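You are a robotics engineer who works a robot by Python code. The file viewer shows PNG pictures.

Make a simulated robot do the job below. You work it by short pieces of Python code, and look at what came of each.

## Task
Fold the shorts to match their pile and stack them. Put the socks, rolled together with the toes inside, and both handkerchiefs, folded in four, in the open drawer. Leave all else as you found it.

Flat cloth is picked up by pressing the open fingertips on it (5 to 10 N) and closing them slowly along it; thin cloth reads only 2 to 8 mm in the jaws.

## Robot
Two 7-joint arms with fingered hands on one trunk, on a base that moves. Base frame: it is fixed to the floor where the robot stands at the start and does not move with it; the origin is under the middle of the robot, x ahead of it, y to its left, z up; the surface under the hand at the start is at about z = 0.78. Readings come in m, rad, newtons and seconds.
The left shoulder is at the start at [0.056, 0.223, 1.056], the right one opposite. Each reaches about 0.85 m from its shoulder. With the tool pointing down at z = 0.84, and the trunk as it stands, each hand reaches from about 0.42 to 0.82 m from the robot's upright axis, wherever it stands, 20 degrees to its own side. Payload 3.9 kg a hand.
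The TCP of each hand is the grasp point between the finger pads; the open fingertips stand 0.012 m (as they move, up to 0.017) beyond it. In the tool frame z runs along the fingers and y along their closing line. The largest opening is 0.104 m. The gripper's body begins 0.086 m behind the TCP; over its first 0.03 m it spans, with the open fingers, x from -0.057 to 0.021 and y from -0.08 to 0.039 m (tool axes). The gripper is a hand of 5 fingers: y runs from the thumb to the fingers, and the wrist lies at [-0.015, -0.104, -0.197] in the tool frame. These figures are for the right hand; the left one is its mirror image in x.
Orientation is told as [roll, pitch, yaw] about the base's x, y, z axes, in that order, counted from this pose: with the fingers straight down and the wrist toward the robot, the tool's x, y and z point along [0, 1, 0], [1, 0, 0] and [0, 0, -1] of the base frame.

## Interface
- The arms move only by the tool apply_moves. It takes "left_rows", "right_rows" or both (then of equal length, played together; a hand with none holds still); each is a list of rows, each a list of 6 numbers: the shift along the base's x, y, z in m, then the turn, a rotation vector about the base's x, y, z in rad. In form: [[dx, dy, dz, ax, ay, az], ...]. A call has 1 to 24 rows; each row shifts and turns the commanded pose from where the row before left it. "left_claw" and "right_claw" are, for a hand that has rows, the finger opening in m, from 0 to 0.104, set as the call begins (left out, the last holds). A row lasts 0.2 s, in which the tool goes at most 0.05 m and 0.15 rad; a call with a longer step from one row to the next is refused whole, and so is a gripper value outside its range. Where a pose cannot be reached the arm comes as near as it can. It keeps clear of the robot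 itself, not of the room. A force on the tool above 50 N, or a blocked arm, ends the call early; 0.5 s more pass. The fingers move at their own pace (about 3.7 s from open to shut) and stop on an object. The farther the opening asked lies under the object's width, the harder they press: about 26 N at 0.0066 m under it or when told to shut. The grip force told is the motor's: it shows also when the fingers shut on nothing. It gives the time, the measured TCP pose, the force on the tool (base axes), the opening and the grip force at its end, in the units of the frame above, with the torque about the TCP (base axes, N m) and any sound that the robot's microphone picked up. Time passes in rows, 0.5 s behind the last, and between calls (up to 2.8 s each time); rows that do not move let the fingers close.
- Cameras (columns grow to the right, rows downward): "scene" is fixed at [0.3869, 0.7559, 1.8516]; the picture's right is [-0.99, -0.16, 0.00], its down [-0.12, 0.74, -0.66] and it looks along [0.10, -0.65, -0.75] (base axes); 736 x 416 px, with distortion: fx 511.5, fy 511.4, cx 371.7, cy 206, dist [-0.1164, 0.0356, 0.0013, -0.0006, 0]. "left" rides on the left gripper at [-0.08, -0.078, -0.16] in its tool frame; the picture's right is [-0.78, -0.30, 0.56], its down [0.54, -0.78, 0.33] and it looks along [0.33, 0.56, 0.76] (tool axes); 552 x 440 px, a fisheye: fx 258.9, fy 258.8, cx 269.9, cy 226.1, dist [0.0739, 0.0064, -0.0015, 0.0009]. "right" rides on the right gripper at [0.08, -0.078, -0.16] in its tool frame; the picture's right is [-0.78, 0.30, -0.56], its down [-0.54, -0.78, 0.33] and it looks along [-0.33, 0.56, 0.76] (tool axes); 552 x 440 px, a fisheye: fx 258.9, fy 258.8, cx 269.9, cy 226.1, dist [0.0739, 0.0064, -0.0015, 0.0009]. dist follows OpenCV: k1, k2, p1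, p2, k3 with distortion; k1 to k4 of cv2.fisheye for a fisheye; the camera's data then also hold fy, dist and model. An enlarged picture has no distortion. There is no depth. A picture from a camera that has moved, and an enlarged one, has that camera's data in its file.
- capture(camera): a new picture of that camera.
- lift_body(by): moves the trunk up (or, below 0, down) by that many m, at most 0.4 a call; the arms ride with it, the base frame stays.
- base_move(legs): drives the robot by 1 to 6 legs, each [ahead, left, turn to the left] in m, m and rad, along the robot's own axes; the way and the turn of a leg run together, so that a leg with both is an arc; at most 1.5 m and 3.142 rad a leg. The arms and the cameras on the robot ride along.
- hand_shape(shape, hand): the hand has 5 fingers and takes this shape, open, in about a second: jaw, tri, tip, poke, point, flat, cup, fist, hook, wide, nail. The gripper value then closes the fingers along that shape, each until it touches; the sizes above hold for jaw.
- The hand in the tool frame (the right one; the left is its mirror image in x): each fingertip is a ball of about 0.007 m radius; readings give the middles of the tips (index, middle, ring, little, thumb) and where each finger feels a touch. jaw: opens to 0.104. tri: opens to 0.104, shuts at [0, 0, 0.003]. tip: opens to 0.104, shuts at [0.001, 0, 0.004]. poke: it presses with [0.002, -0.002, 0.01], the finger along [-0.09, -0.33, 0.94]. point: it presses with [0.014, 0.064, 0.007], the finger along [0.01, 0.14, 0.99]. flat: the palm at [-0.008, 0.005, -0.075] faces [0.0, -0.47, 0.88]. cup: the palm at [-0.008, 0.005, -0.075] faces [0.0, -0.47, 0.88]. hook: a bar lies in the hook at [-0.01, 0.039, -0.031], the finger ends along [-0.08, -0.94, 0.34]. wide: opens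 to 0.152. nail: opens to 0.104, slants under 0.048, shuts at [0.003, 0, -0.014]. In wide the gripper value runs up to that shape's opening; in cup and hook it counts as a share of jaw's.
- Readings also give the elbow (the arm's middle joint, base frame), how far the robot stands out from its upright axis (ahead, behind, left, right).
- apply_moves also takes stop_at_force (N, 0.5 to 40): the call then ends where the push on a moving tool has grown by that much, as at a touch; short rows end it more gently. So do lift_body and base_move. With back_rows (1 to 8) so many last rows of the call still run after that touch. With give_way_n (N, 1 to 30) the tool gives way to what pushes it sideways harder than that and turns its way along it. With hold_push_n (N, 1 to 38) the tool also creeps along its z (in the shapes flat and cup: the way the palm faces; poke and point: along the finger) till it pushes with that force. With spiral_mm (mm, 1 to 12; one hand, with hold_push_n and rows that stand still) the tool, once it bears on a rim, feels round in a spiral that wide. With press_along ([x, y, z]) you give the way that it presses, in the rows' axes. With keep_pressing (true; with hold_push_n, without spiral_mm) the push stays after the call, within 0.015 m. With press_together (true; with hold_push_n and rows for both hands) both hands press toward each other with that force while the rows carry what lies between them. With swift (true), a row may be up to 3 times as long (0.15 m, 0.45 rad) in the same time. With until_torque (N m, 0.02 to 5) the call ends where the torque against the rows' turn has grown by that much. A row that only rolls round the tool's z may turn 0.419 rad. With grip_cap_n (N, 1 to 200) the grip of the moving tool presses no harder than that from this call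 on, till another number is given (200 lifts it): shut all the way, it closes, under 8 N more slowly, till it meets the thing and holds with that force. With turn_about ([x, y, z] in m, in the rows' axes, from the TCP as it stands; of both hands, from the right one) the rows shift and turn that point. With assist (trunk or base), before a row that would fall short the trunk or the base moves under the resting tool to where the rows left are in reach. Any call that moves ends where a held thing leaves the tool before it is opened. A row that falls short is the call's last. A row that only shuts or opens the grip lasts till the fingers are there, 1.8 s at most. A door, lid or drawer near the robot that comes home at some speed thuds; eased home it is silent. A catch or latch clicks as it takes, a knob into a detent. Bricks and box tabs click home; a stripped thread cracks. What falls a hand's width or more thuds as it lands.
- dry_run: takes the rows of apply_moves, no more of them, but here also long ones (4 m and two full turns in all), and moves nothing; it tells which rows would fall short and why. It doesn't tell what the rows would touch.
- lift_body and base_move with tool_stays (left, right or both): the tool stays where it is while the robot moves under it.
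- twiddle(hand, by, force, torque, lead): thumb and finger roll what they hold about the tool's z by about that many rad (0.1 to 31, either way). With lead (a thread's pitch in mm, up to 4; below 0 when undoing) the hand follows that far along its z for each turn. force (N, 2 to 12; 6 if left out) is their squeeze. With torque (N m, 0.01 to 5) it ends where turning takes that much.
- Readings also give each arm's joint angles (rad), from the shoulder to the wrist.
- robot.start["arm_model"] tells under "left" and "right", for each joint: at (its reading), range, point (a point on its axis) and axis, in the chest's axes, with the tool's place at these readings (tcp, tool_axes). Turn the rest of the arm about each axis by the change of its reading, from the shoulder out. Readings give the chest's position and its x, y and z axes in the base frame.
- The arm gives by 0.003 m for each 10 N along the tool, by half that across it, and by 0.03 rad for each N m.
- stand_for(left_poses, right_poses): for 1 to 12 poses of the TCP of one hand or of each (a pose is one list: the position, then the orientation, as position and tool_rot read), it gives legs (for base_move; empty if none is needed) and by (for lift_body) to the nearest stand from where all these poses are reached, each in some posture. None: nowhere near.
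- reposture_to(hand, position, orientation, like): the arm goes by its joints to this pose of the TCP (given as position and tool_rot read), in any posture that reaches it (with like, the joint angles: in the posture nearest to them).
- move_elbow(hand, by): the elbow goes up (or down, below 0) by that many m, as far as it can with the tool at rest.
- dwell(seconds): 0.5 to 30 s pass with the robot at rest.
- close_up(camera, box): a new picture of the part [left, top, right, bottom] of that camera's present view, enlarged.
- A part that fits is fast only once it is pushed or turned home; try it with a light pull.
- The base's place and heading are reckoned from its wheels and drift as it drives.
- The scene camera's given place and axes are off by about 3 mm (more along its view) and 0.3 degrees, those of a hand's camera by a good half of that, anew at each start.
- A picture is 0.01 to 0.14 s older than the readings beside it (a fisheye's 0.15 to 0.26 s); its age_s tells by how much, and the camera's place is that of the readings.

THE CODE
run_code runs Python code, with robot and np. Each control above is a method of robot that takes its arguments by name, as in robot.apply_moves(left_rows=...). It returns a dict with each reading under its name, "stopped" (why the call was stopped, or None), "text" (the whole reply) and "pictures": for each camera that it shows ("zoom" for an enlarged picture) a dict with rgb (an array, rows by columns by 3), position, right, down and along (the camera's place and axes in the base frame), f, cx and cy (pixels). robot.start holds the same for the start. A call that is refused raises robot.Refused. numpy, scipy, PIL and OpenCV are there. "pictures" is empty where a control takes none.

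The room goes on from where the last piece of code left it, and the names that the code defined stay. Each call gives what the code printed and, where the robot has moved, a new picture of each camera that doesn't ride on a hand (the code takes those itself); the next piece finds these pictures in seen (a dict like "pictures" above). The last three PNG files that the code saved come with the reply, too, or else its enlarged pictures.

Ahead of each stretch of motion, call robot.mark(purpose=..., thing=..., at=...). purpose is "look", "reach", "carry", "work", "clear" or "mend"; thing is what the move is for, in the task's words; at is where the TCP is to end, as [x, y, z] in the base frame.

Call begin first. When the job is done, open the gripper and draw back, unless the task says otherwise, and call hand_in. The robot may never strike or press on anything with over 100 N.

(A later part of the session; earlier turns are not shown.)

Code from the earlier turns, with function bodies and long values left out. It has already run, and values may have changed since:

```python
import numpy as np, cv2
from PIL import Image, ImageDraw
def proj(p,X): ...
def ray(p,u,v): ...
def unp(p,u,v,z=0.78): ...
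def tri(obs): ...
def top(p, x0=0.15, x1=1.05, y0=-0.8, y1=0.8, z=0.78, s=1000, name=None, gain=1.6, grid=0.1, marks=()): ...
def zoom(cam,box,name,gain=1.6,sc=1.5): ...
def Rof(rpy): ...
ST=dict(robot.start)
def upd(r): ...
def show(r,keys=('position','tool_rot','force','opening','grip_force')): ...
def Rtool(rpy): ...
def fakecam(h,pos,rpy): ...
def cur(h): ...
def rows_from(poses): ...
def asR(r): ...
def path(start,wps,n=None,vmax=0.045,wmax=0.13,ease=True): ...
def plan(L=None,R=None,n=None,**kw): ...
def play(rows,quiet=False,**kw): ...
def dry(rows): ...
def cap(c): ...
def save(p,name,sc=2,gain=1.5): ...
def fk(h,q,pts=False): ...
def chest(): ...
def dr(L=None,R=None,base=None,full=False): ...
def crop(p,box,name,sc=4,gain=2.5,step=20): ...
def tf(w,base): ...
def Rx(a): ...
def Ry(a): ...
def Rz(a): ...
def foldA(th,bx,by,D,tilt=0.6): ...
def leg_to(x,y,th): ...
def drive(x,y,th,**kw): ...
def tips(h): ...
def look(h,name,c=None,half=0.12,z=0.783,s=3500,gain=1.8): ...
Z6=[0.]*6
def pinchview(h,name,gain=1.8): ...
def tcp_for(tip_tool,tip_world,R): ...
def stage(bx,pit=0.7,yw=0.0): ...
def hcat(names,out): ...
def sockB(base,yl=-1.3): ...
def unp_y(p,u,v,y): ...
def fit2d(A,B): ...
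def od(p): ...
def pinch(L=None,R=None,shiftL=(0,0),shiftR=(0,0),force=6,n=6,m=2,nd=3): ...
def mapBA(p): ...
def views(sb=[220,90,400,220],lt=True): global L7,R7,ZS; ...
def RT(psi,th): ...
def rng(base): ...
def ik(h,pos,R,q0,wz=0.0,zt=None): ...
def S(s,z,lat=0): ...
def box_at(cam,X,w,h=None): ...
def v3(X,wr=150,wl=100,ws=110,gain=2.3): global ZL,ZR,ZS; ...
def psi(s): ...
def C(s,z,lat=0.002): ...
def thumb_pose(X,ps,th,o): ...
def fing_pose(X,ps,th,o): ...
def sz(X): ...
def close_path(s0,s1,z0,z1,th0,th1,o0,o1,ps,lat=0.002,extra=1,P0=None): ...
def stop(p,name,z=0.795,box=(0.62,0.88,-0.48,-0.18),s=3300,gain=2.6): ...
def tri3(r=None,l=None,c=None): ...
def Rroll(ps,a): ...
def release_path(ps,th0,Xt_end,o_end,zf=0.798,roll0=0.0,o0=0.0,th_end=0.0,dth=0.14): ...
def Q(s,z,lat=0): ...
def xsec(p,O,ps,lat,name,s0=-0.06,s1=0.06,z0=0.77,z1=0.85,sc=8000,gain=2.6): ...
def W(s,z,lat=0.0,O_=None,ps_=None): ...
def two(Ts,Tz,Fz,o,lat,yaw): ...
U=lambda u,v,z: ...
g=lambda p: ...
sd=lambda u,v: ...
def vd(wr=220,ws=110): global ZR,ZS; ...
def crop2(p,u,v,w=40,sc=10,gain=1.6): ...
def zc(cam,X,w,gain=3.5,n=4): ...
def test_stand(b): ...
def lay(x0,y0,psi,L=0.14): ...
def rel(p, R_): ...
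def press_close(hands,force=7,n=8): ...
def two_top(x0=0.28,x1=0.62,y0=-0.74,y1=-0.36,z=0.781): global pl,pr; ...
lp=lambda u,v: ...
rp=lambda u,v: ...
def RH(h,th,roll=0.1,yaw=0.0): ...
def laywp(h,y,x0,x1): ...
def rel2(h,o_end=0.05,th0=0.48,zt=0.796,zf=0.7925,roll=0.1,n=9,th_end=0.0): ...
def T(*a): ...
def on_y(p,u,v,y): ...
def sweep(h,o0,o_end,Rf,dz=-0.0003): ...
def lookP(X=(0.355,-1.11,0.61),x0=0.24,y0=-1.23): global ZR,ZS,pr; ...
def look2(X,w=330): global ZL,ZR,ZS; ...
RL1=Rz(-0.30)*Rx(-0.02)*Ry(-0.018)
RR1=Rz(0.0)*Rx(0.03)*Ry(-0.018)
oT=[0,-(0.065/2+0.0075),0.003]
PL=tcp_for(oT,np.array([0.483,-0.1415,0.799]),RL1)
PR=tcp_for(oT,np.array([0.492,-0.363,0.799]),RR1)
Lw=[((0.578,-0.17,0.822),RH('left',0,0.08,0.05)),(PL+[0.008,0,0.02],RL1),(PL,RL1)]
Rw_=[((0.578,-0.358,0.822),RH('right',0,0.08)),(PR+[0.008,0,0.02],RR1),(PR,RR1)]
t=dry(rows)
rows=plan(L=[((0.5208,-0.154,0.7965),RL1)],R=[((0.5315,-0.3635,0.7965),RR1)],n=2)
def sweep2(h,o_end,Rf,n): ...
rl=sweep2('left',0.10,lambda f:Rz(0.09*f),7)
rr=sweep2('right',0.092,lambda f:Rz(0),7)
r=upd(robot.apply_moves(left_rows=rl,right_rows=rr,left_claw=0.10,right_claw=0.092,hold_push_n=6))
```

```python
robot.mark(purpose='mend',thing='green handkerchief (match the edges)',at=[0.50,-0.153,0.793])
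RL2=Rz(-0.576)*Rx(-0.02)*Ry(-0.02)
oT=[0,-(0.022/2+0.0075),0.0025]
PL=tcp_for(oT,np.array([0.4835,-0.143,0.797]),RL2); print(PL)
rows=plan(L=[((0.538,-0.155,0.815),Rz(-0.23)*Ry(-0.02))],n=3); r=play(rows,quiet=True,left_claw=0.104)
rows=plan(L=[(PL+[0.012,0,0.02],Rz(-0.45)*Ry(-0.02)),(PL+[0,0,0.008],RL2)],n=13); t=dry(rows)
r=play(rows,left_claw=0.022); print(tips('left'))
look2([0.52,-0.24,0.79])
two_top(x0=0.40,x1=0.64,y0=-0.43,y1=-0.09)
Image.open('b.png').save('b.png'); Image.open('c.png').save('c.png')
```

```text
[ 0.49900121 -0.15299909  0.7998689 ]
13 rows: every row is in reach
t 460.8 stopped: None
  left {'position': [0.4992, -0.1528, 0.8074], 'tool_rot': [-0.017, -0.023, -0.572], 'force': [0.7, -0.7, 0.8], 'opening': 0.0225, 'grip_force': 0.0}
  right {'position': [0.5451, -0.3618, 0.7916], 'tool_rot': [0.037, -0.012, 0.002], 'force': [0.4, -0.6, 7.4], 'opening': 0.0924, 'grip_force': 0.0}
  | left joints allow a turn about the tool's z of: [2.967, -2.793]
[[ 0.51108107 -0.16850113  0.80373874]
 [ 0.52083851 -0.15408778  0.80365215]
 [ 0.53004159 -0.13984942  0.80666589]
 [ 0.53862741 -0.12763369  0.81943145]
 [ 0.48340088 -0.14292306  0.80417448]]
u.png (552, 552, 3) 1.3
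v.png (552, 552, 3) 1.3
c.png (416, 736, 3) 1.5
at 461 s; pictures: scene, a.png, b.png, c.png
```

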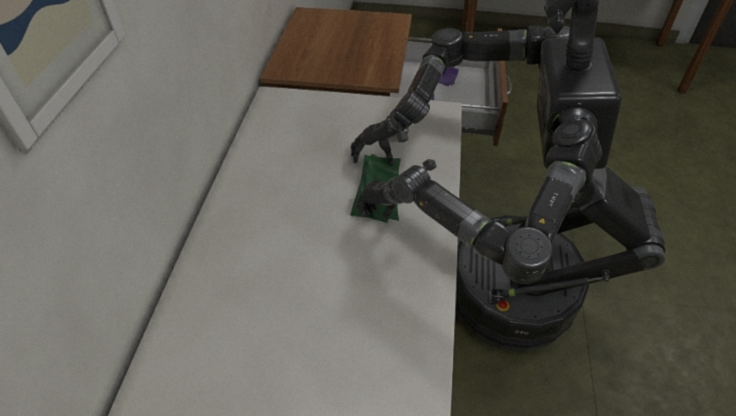

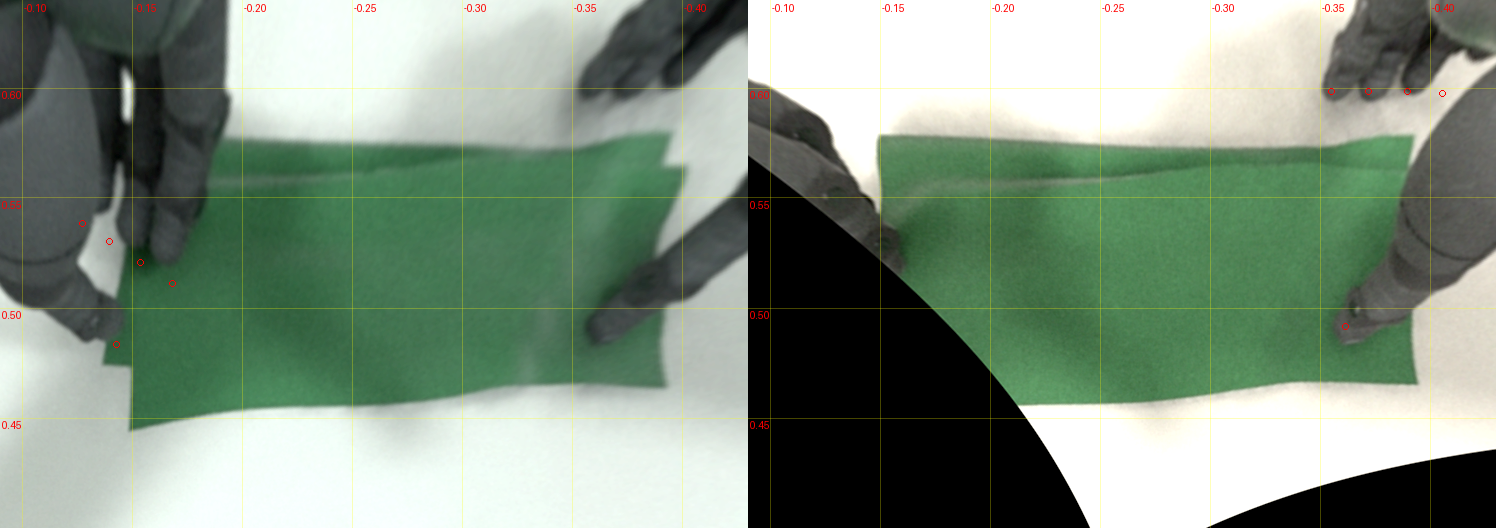

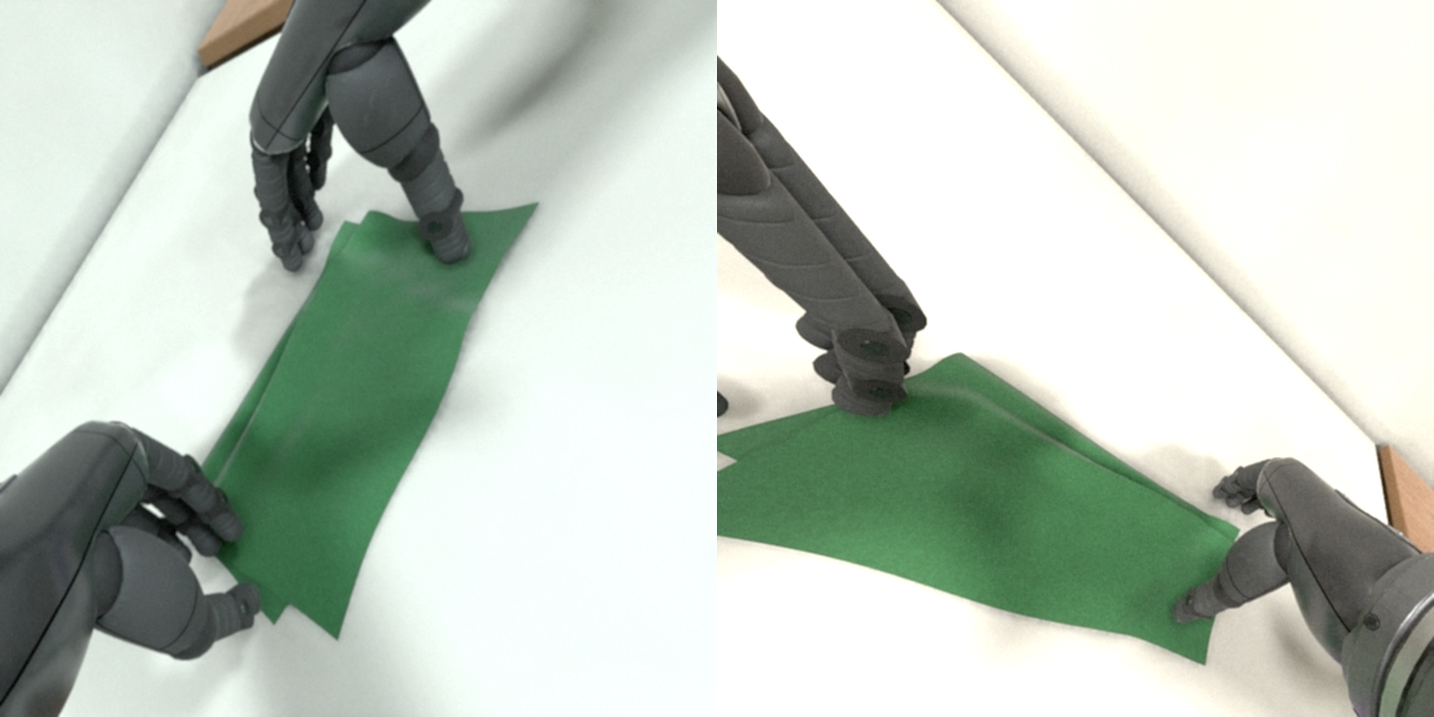

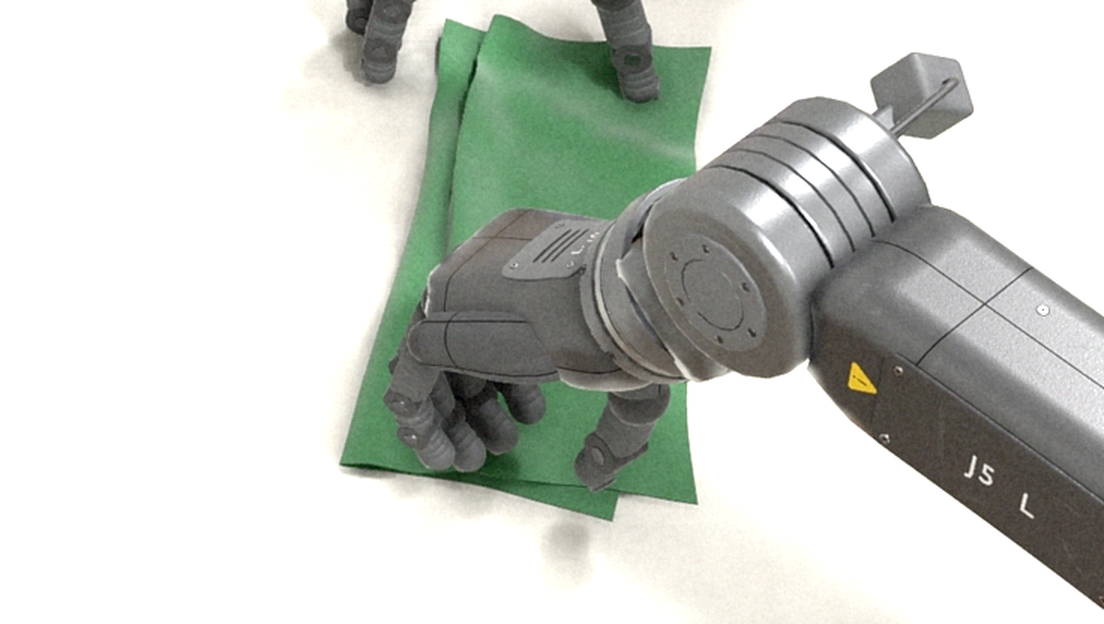

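```python
rows=plan(L=[((0.4992,-0.1515,0.7955),RL2)],n=2); r=play(rows,quiet=True)
r=upd(robot.apply_moves(left_rows=[Z6]*3,hold_push_n=4.5)); show(r); print(tips('left'))
rl=sweep2('left',0.054,lambda f:Rz(0.21*f),6)
r=upd(robot.apply_moves(left_rows=rl,left_claw=0.054,hold_push_n=4.5)); show(r); print(tips('left'))
look2([0.52,-0.24,0.79])
two_top(x0=0.40,x1=0.64,y0=-0.43,y1=-0.09)
Image.open('b.png').save('b.png'); Image.open('c.png').save('c.png')
```

```text
t 463.1 stopped: None
  left {'position': [0.4993, -0.1526, 0.7929], 'tool_rot': [-0.024, -0.017, -0.573], 'force': [0.6, -0.6, 2.0], 'opening': 0.0225, 'grip_force': 0.0}
  right {'position': [0.545, -0.362, 0.7913], 'tool_rot': [0.037, -0.012, 0.002], 'force': [0.4, -0.4, 7.0], 'opening': 0.0911, 'grip_force': 0.0}
  | left joints allow a turn about the tool's z of: [2.967, -2.793]
[[ 0.51113053 -0.16832437  0.78917536]
 [ 0.5197399  -0.15220311  0.78951282]
 [ 0.53014849 -0.13968692  0.79185935]
 [ 0.53886056 -0.12744759  0.80451631]
 [ 0.48348415 -0.14271338  0.78978812]]
t 464.8 stopped: None
  left {'position': [0.5165, -0.1542, 0.7915], 'tool_rot': [-0.021, -0.024, -0.366], 'force': [0.8, -1.0, 4.5], 'opening': 0.0275, 'grip_force': 3.0}
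  right {'position': [0.545, -0.362, 0.7916], 'tool_rot': [0.037, -0.01, 0.0], 'force': [0.5, -0.3, 7.3], 'opening': 0.0922, 'grip_force': 0.2}
  | left joints allow a turn about the tool's z of: [3.142, -2.618]
[[ 0.52755882 -0.16493238  0.7888659 ]
 [ 0.54486571 -0.15356664  0.78930334]
 [ 0.54618201 -0.13463982  0.79109022]
 [ 0.55131487 -0.12102853  0.80268878]
 [ 0.50439603 -0.15065636  0.79011918]]
u.png (552, 552, 3) 1.3
v.png (552, 552, 3) 1.3
c.png (416, 736, 3) 1.5
at 465 s; pictures: scene, a.png, b.png, c.png
```

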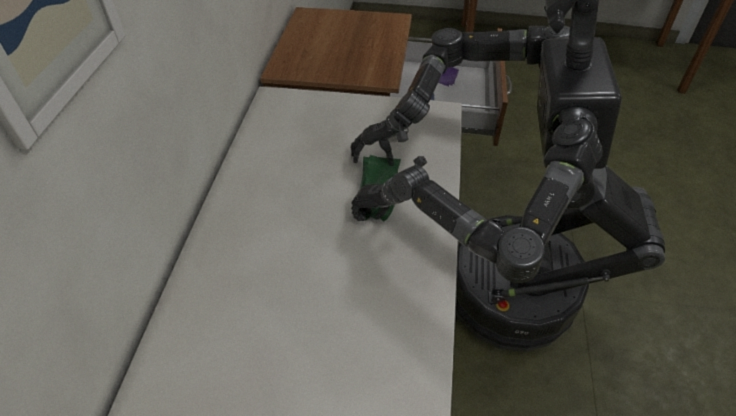

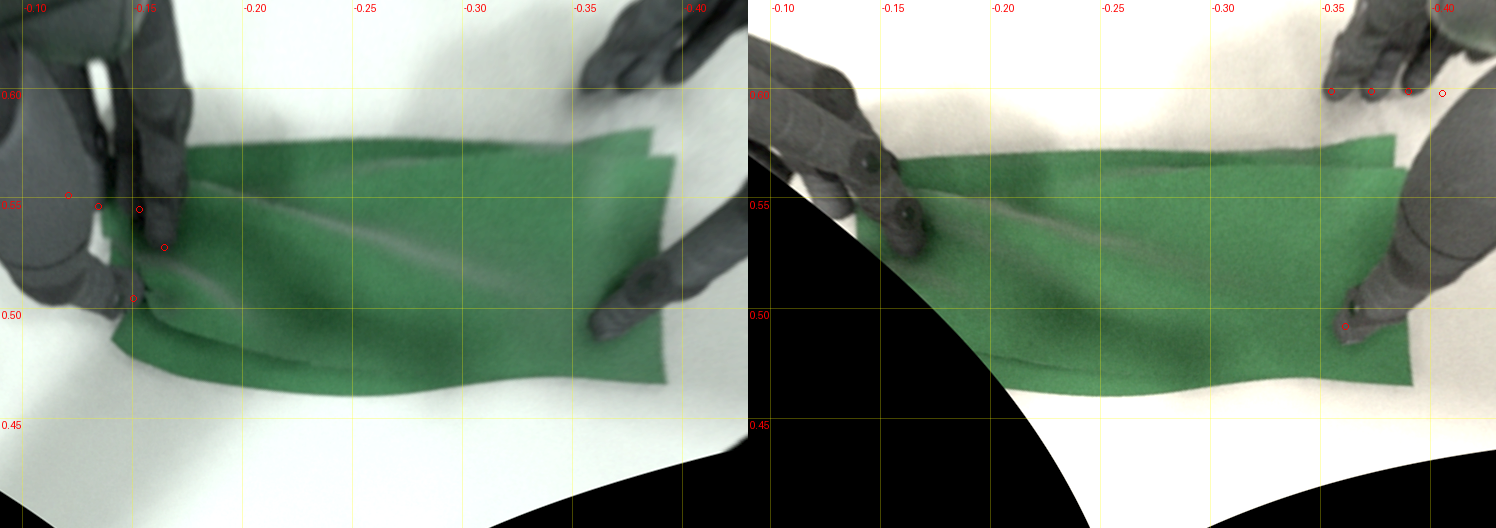

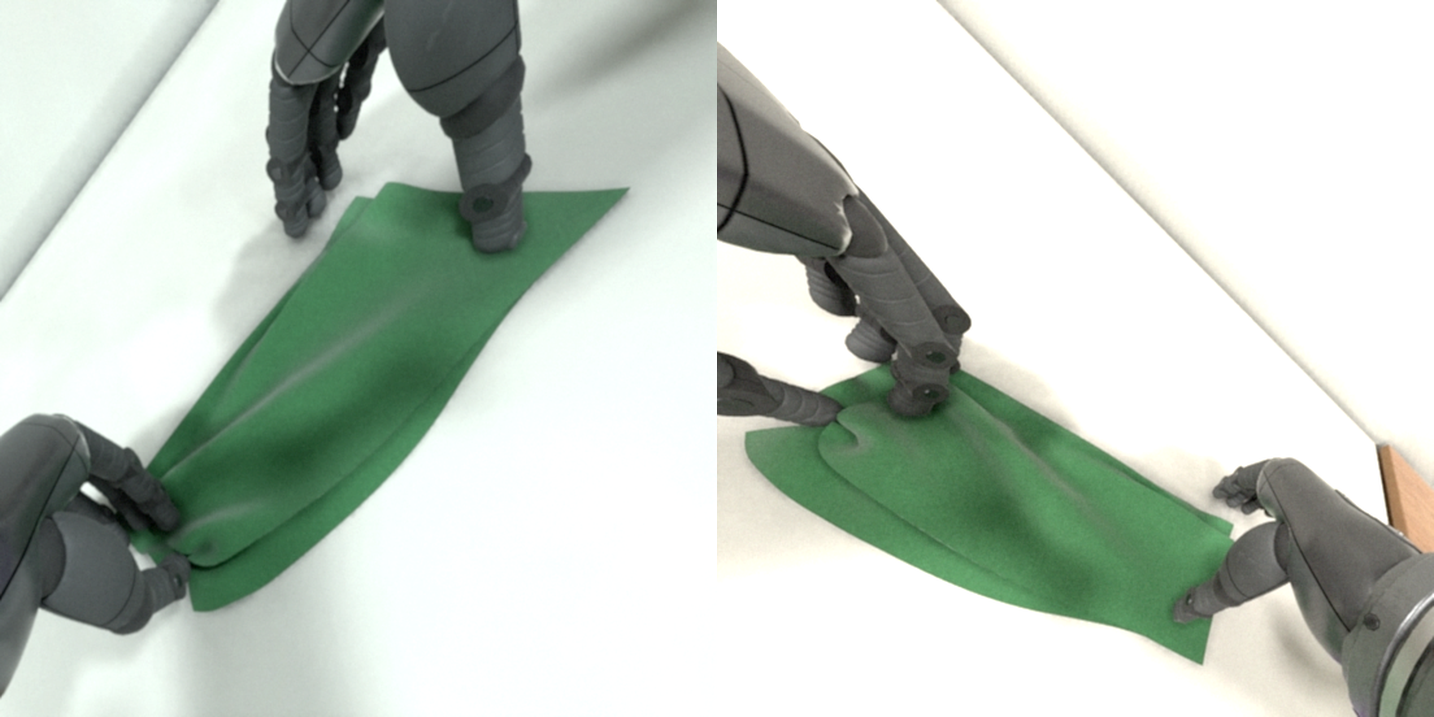

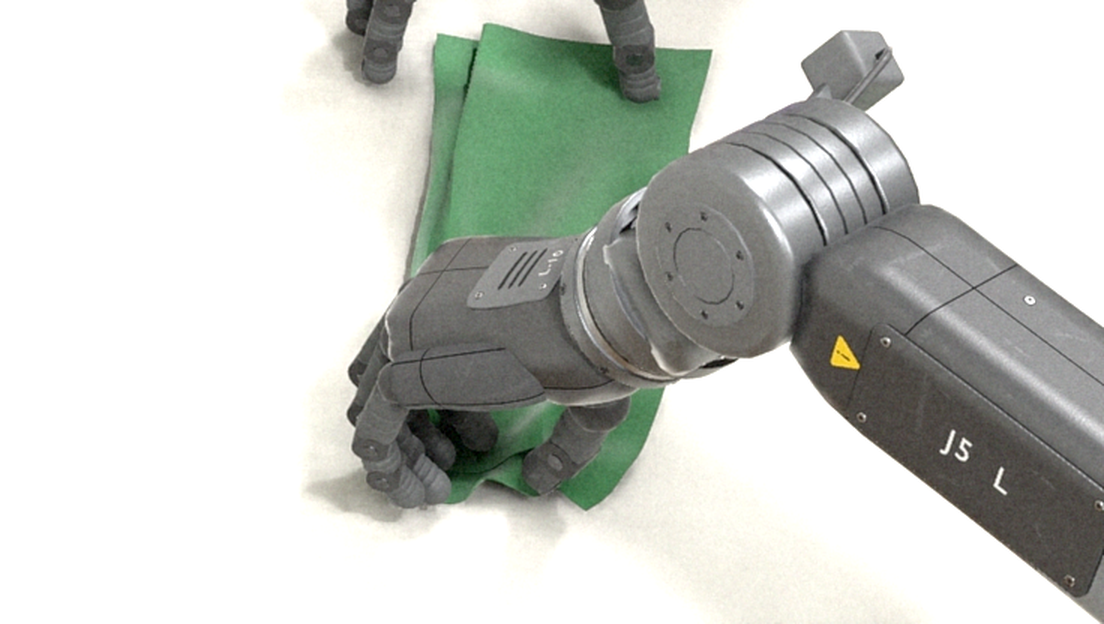

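```python
print(r['text'])
robot.mark(purpose='clear',thing='green handkerchief',at=[0.505,-0.14,0.85])
rows=plan(L=[((0.513,-0.152,0.815),Rz(-0.33)*Ry(-0.02)),((0.505,-0.14,0.85),Rz(-0.2)*Ry(0.0))],n=6); r=play(rows,left_claw=0.06); print(tips('left'))
look2([0.52,-0.24,0.79])
two_top(x0=0.40,x1=0.64,y0=-0.43,y1=-0.09)
Image.open('b.png').save('b.png'); Image.open('c.png').save('c.png')
```

```text
time_s: 464.8
left_position: [0.5165, -0.1542, 0.7915]
left_tool_rot: [-0.021, -0.024, -0.366]
left_force: [0.8, -1.0, 4.5]
left_wrist_torque: [0.07, 0.02, 0.01]
left_opening: 0.0275
left_grip_force: 3.0
left_shape: jaw
left_fingertips: [[-0.006, 0.0141, 0.0031], [0.0108, 0.0262, 0.0026], [0.0289, 0.0207, 0.0003], [0.0432, 0.0209, -0.0116], [-0.001, -0.0126, 0.0011]]
left_joint angles: [1.164, 1.133, -1.086, 1.864, 1.127, -0.963, 0.38]
left_elbow: [0.173, 0.076, 0.982]
right_position: [0.545, -0.362, 0.7916]
right_tool_rot: [0.037, -0.01, 0.0]
right_force: [0.5, -0.3, 7.3]
right_wrist_torque: [0.08, 0.38, 0.02]
right_opening: 0.0922
right_grip_force: 0.2
right_shape: jaw
right_fingertips: [[0.0065, 0.0532, 0.0038], [-0.0115, 0.0532, 0.0026], [-0.0281, 0.0532, -0.0001], [-0.0432, 0.0527, -0.0166], [0.0001, -0.0536, 0.0028]]
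right_joint angles: [1.569, 0.11, -1.583, 1.473, 0.768, -1.375, 1.452]
right_elbow: [0.355, -0.677, 1.005]
left joints allow a turn about the tool's z of: [3.142, -2.618]
trunk travel left (down, up): [-0.181, 0.21]
robot x, y, heading: [-0.0188, -0.435, -0.011]
stands out: [0.64, 0.42, 0.59, 0.3]
chest position: [-0.0054, -0.4336, 1.0631]
chest axes: [[0.9873, -0.0076, -0.1589], [0.0075, 1.0, -0.0014], [0.1589, 0.0002, 0.9873]]
t 466.8 stopped: None
  left {'position': [0.5044, -0.1394, 0.8492], 'tool_rot': [-0.002, 0.0, -0.199], 'force': [0.4, -0.7, 0.6], 'opening': 0.0601, 'grip_force': 0.0}
  right {'position': [0.5449, -0.3618, 0.7916], 'tool_rot': [0.037, -0.014, 0.002], 'force': [-0.2, -0.8, 7.5], 'opening': 0.0922, 'grip_force': 0.1}
  | left joints allow a turn about the tool's z of: [3.316, -2.793]
[[ 0.5395817  -0.15160408  0.84511001]
 [ 0.5425291  -0.13597739  0.84557821]
 [ 0.54702805 -0.11973894  0.8492446 ]
 [ 0.55172319 -0.10556278  0.86151498]
 [ 0.46693317 -0.13195101  0.8468002 ]]
u.png (552, 552, 3) 1.3
v.png (552, 552, 3) 1.3
c.png (416, 736, 3) 1.5
at 467 s; pictures: scene, a.png, b.png, c.png
```

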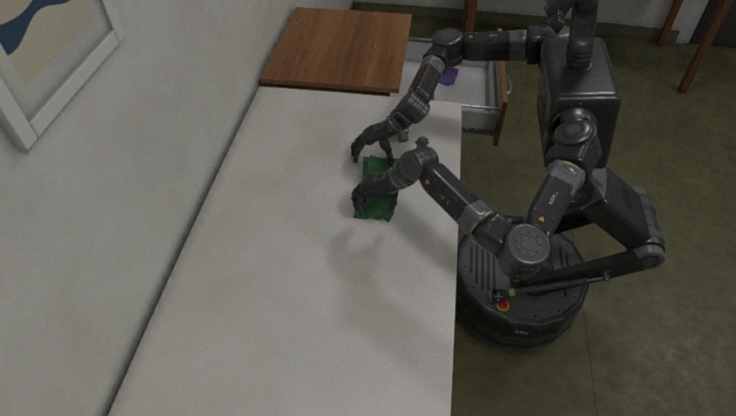

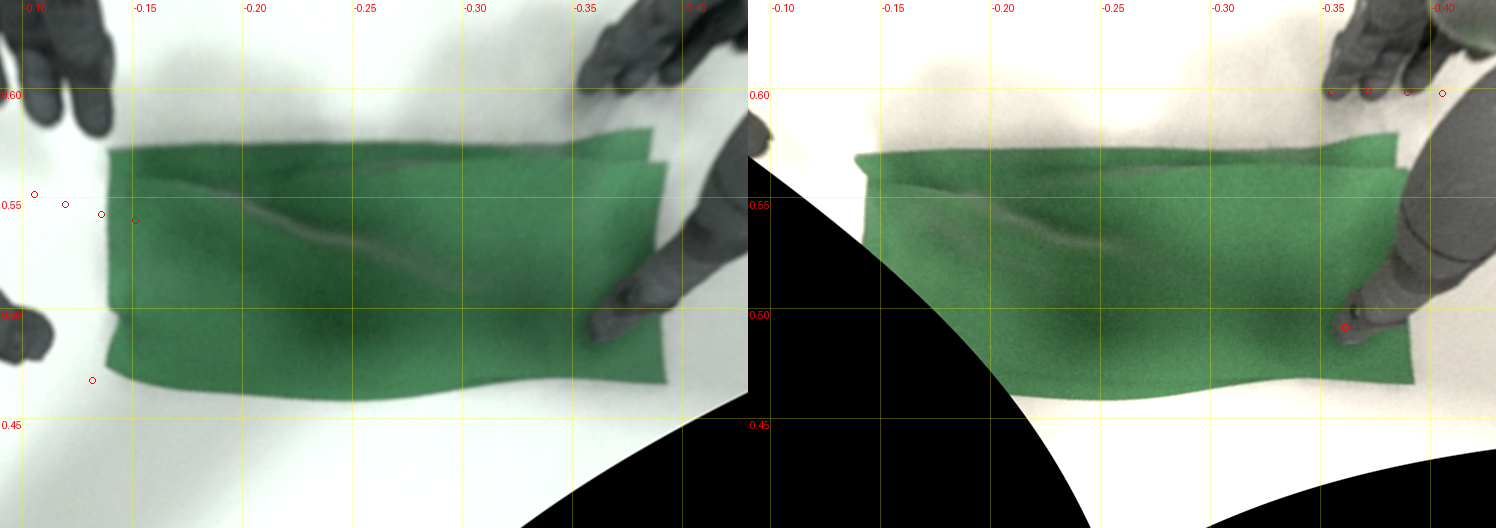

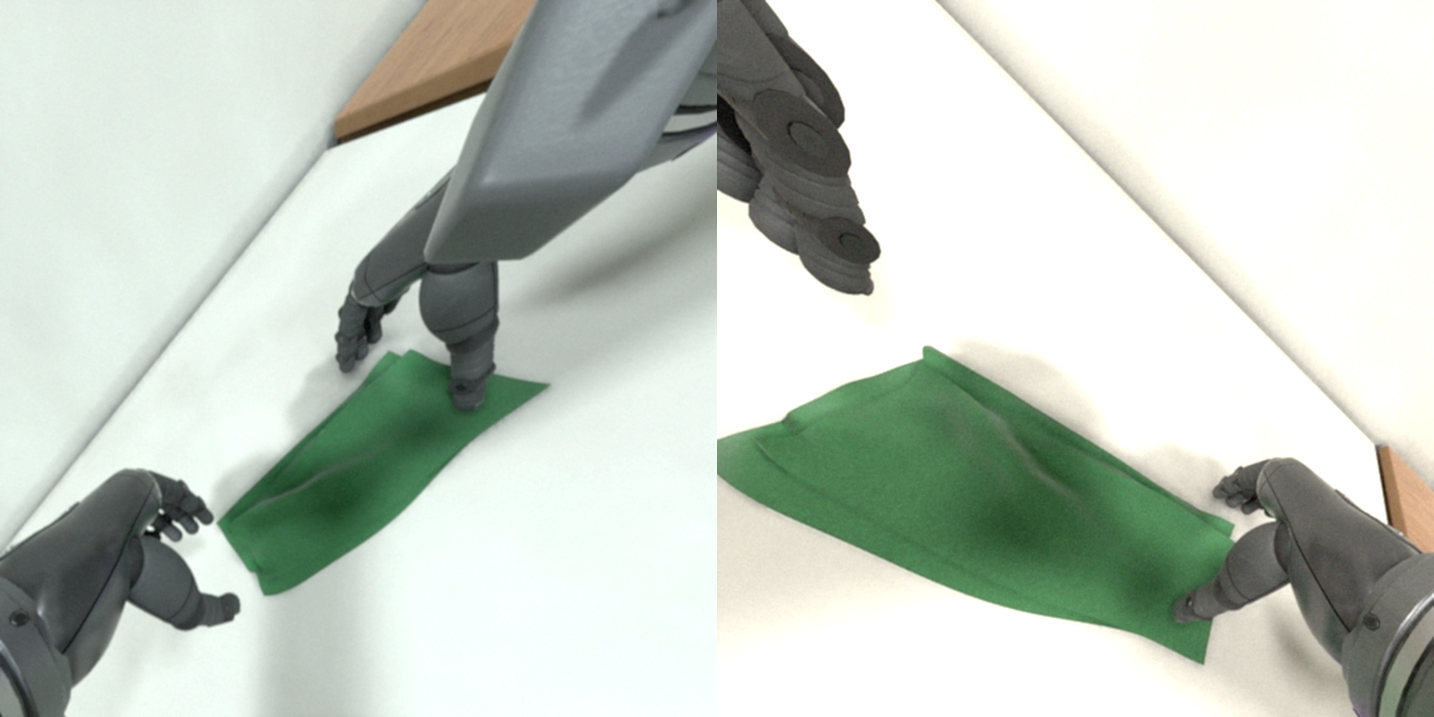

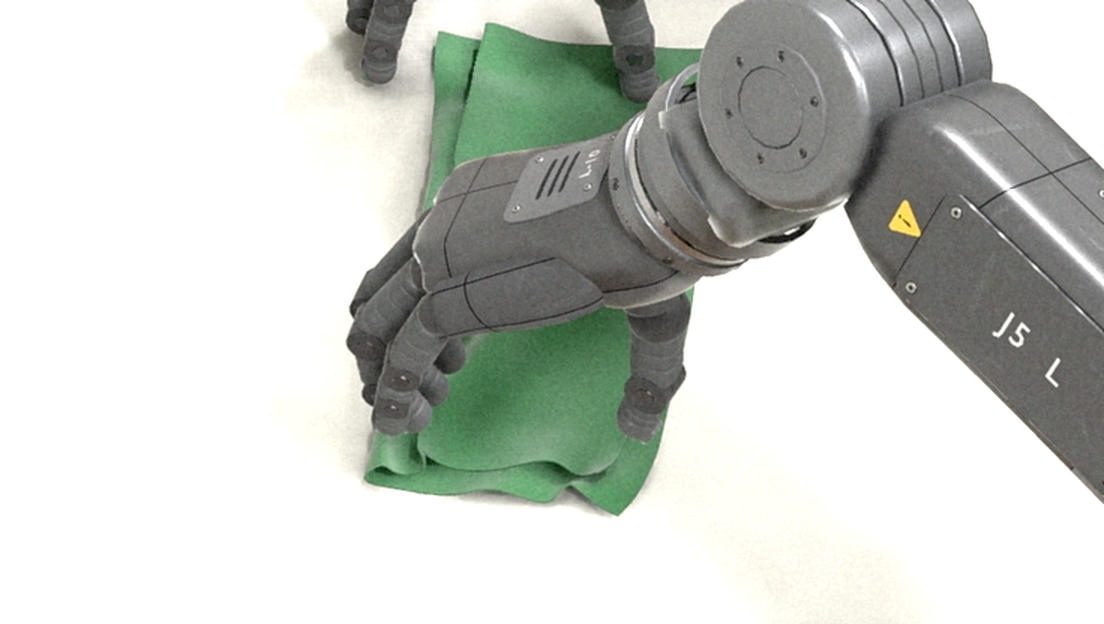

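```python
a=zc('right',[0.49,-0.18,0.785],130,gain=3.2); b=zc('left',[0.50,-0.17,0.785],130,gain=3.2)
Image.fromarray(np.hstack([b,a])).resize((1600,800),Image.LANCZOS).save('a.png')
a=zc('scene',[0.52,-0.15,0.785],50,gain=3.5)
Image.fromarray(a).resize((1472,832),Image.LANCZOS).save('c.png')
a=zc('right',[0.47,-0.30,0.785],150,gain=3.2); b=zc('left',[0.47,-0.28,0.785],130,gain=3.2)
Image.fromarray(np.hstack([b,a])).resize((1600,800),Image.LANCZOS).save('b.png')
```

```text
at 467 s; pictures: a.png, c.png, b.png
```

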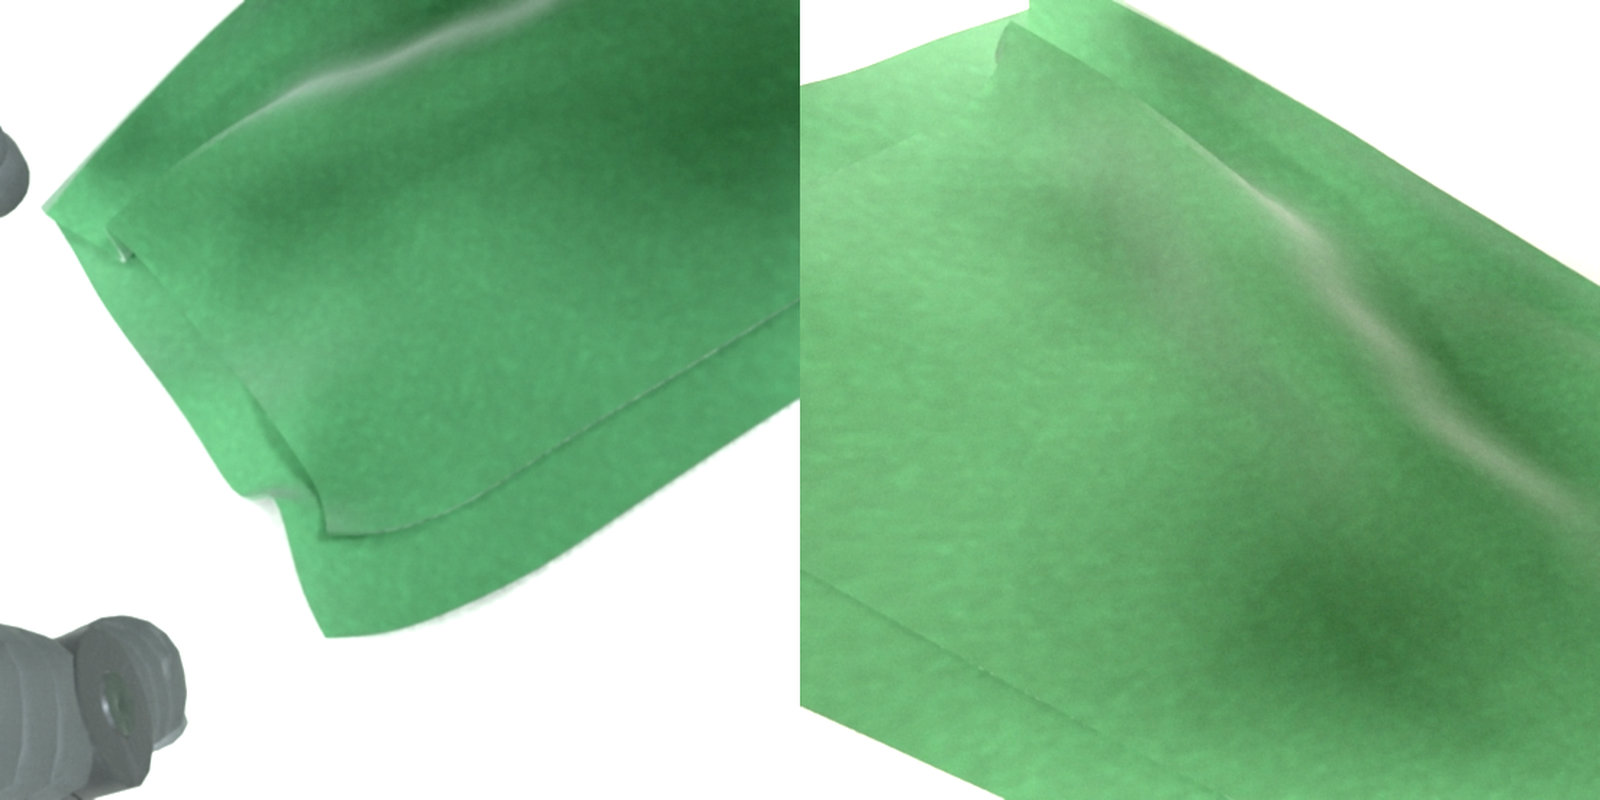

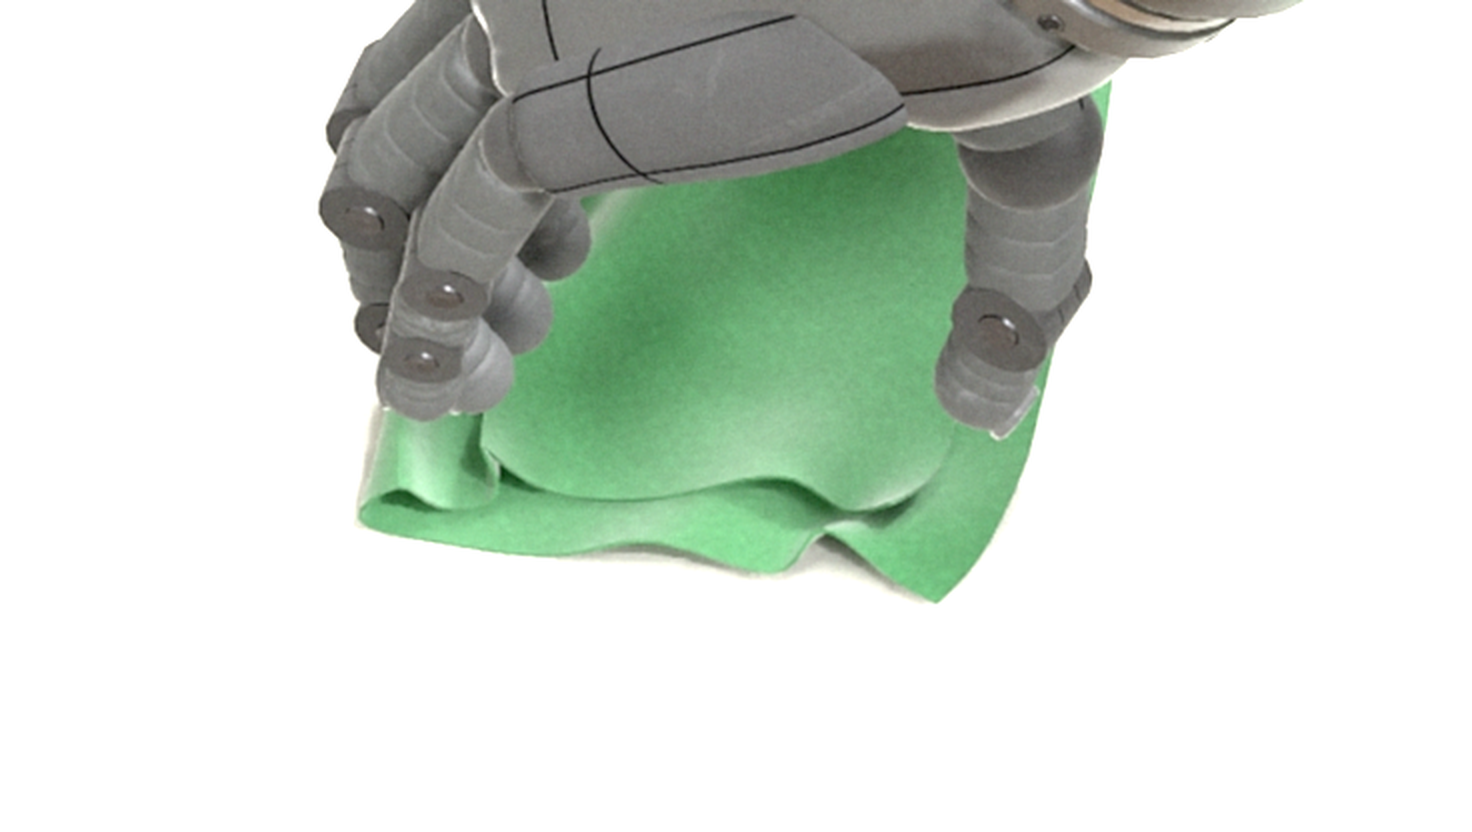

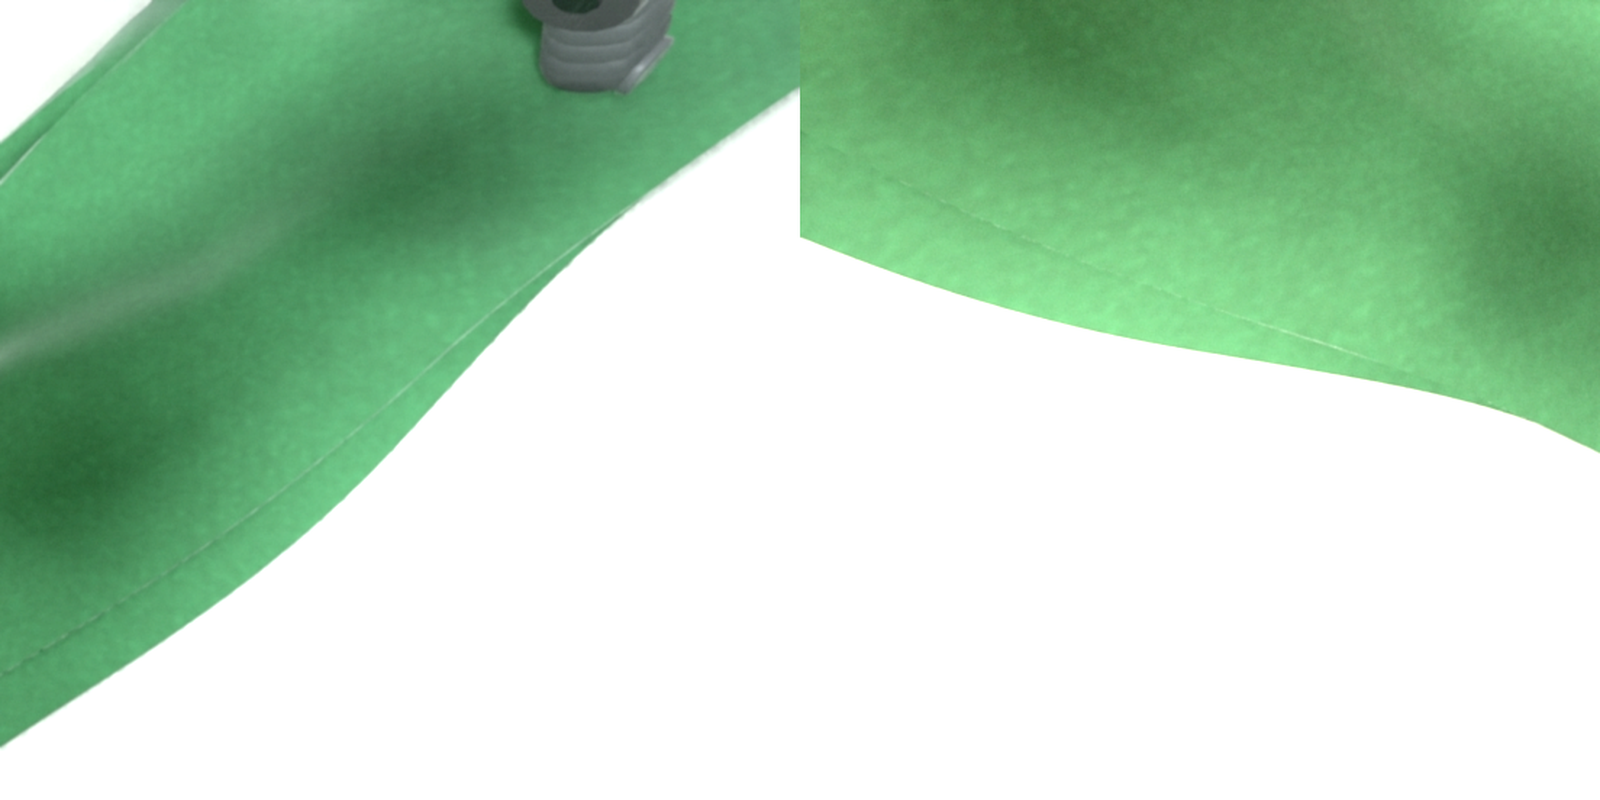

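```python
Rc=RT(1.57,-0.018)
Lw=[((0.47,-0.09,0.885),Rz(-0.25)),((0.43,-0.04,0.91),Rz(-0.35))]
robot.mark(purpose='reach',thing='green handkerchief (middle of the strip)',at=[0.509,-0.264,0.793])
rows=plan(L=Lw,R=[((0.543,-0.361,0.82),RT(0.1,-0.01)),((0.535,-0.345,0.845),RT(0.45,-0.015))],n=5); t=dry(rows)
print(dr(R=[((0.543,-0.361,0.82),RT(0.1,-0.01)),((0.535,-0.345,0.845),RT(0.45,-0.015)),((0.512,-0.27,0.84),RT(1.45,-0.018)),((0.509,-0.264,0.793),Rc),((0.509,-0.264,0.95),Rc)]))
if 'every row' in t:
    r=play(rows,quiet=True,right_claw=0.104)
    rows=plan(R=[((0.514,-0.275,0.845),RT(1.35,-0.018)),((0.509,-0.264,0.822),Rc)],n=11); t=dry(rows)
    if 'every row' in t:
        r=play(rows,right_claw=0.057); print(tips('right'),ST['right_elbow'])
        look2([0.52,-0.26,0.79],w=260)
        two_top(x0=0.40,x1=0.64,y0=-0.43,y1=-0.09)
        Image.open('b.png').save('b.png'); Image.open('c.png').save('c.png')
```

```text
5 rows: every row is in reach
every row is in reach
11 rows: every row is in reach
t 471.0 stopped: None
  left {'position': [0.4301, -0.0405, 0.9097], 'tool_rot': [0.0, 0.007, -0.351], 'force': [0.4, -0.6, 0.6], 'opening': 0.0601, 'grip_force': 0.1}
  right {'position': [0.5078, -0.2638, 0.8217], 'tool_rot': [0.007, -0.017, 1.569], 'force': [0.2, -0.4, -0.2], 'opening': 0.0567, 'grip_force': 0.1}
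  | right joints allow a turn about the tool's z of: [2.094, -0.524]
[[ 0.50243829 -0.2281332   0.81864359]
 [ 0.5188331  -0.22925374  0.81811018]
 [ 0.53596975 -0.22656109  0.82263731]
 [ 0.55164934 -0.22648123  0.8339313 ]
 [ 0.50771374 -0.299742    0.81798855]] [0.354, -0.626, 1.009]
u.png (552, 552, 3) 1.3
v.png (552, 552, 3) 1.3
c.png (416, 736, 3) 1.5
at 471 s; pictures: scene, a.png, b.png, c.png
```

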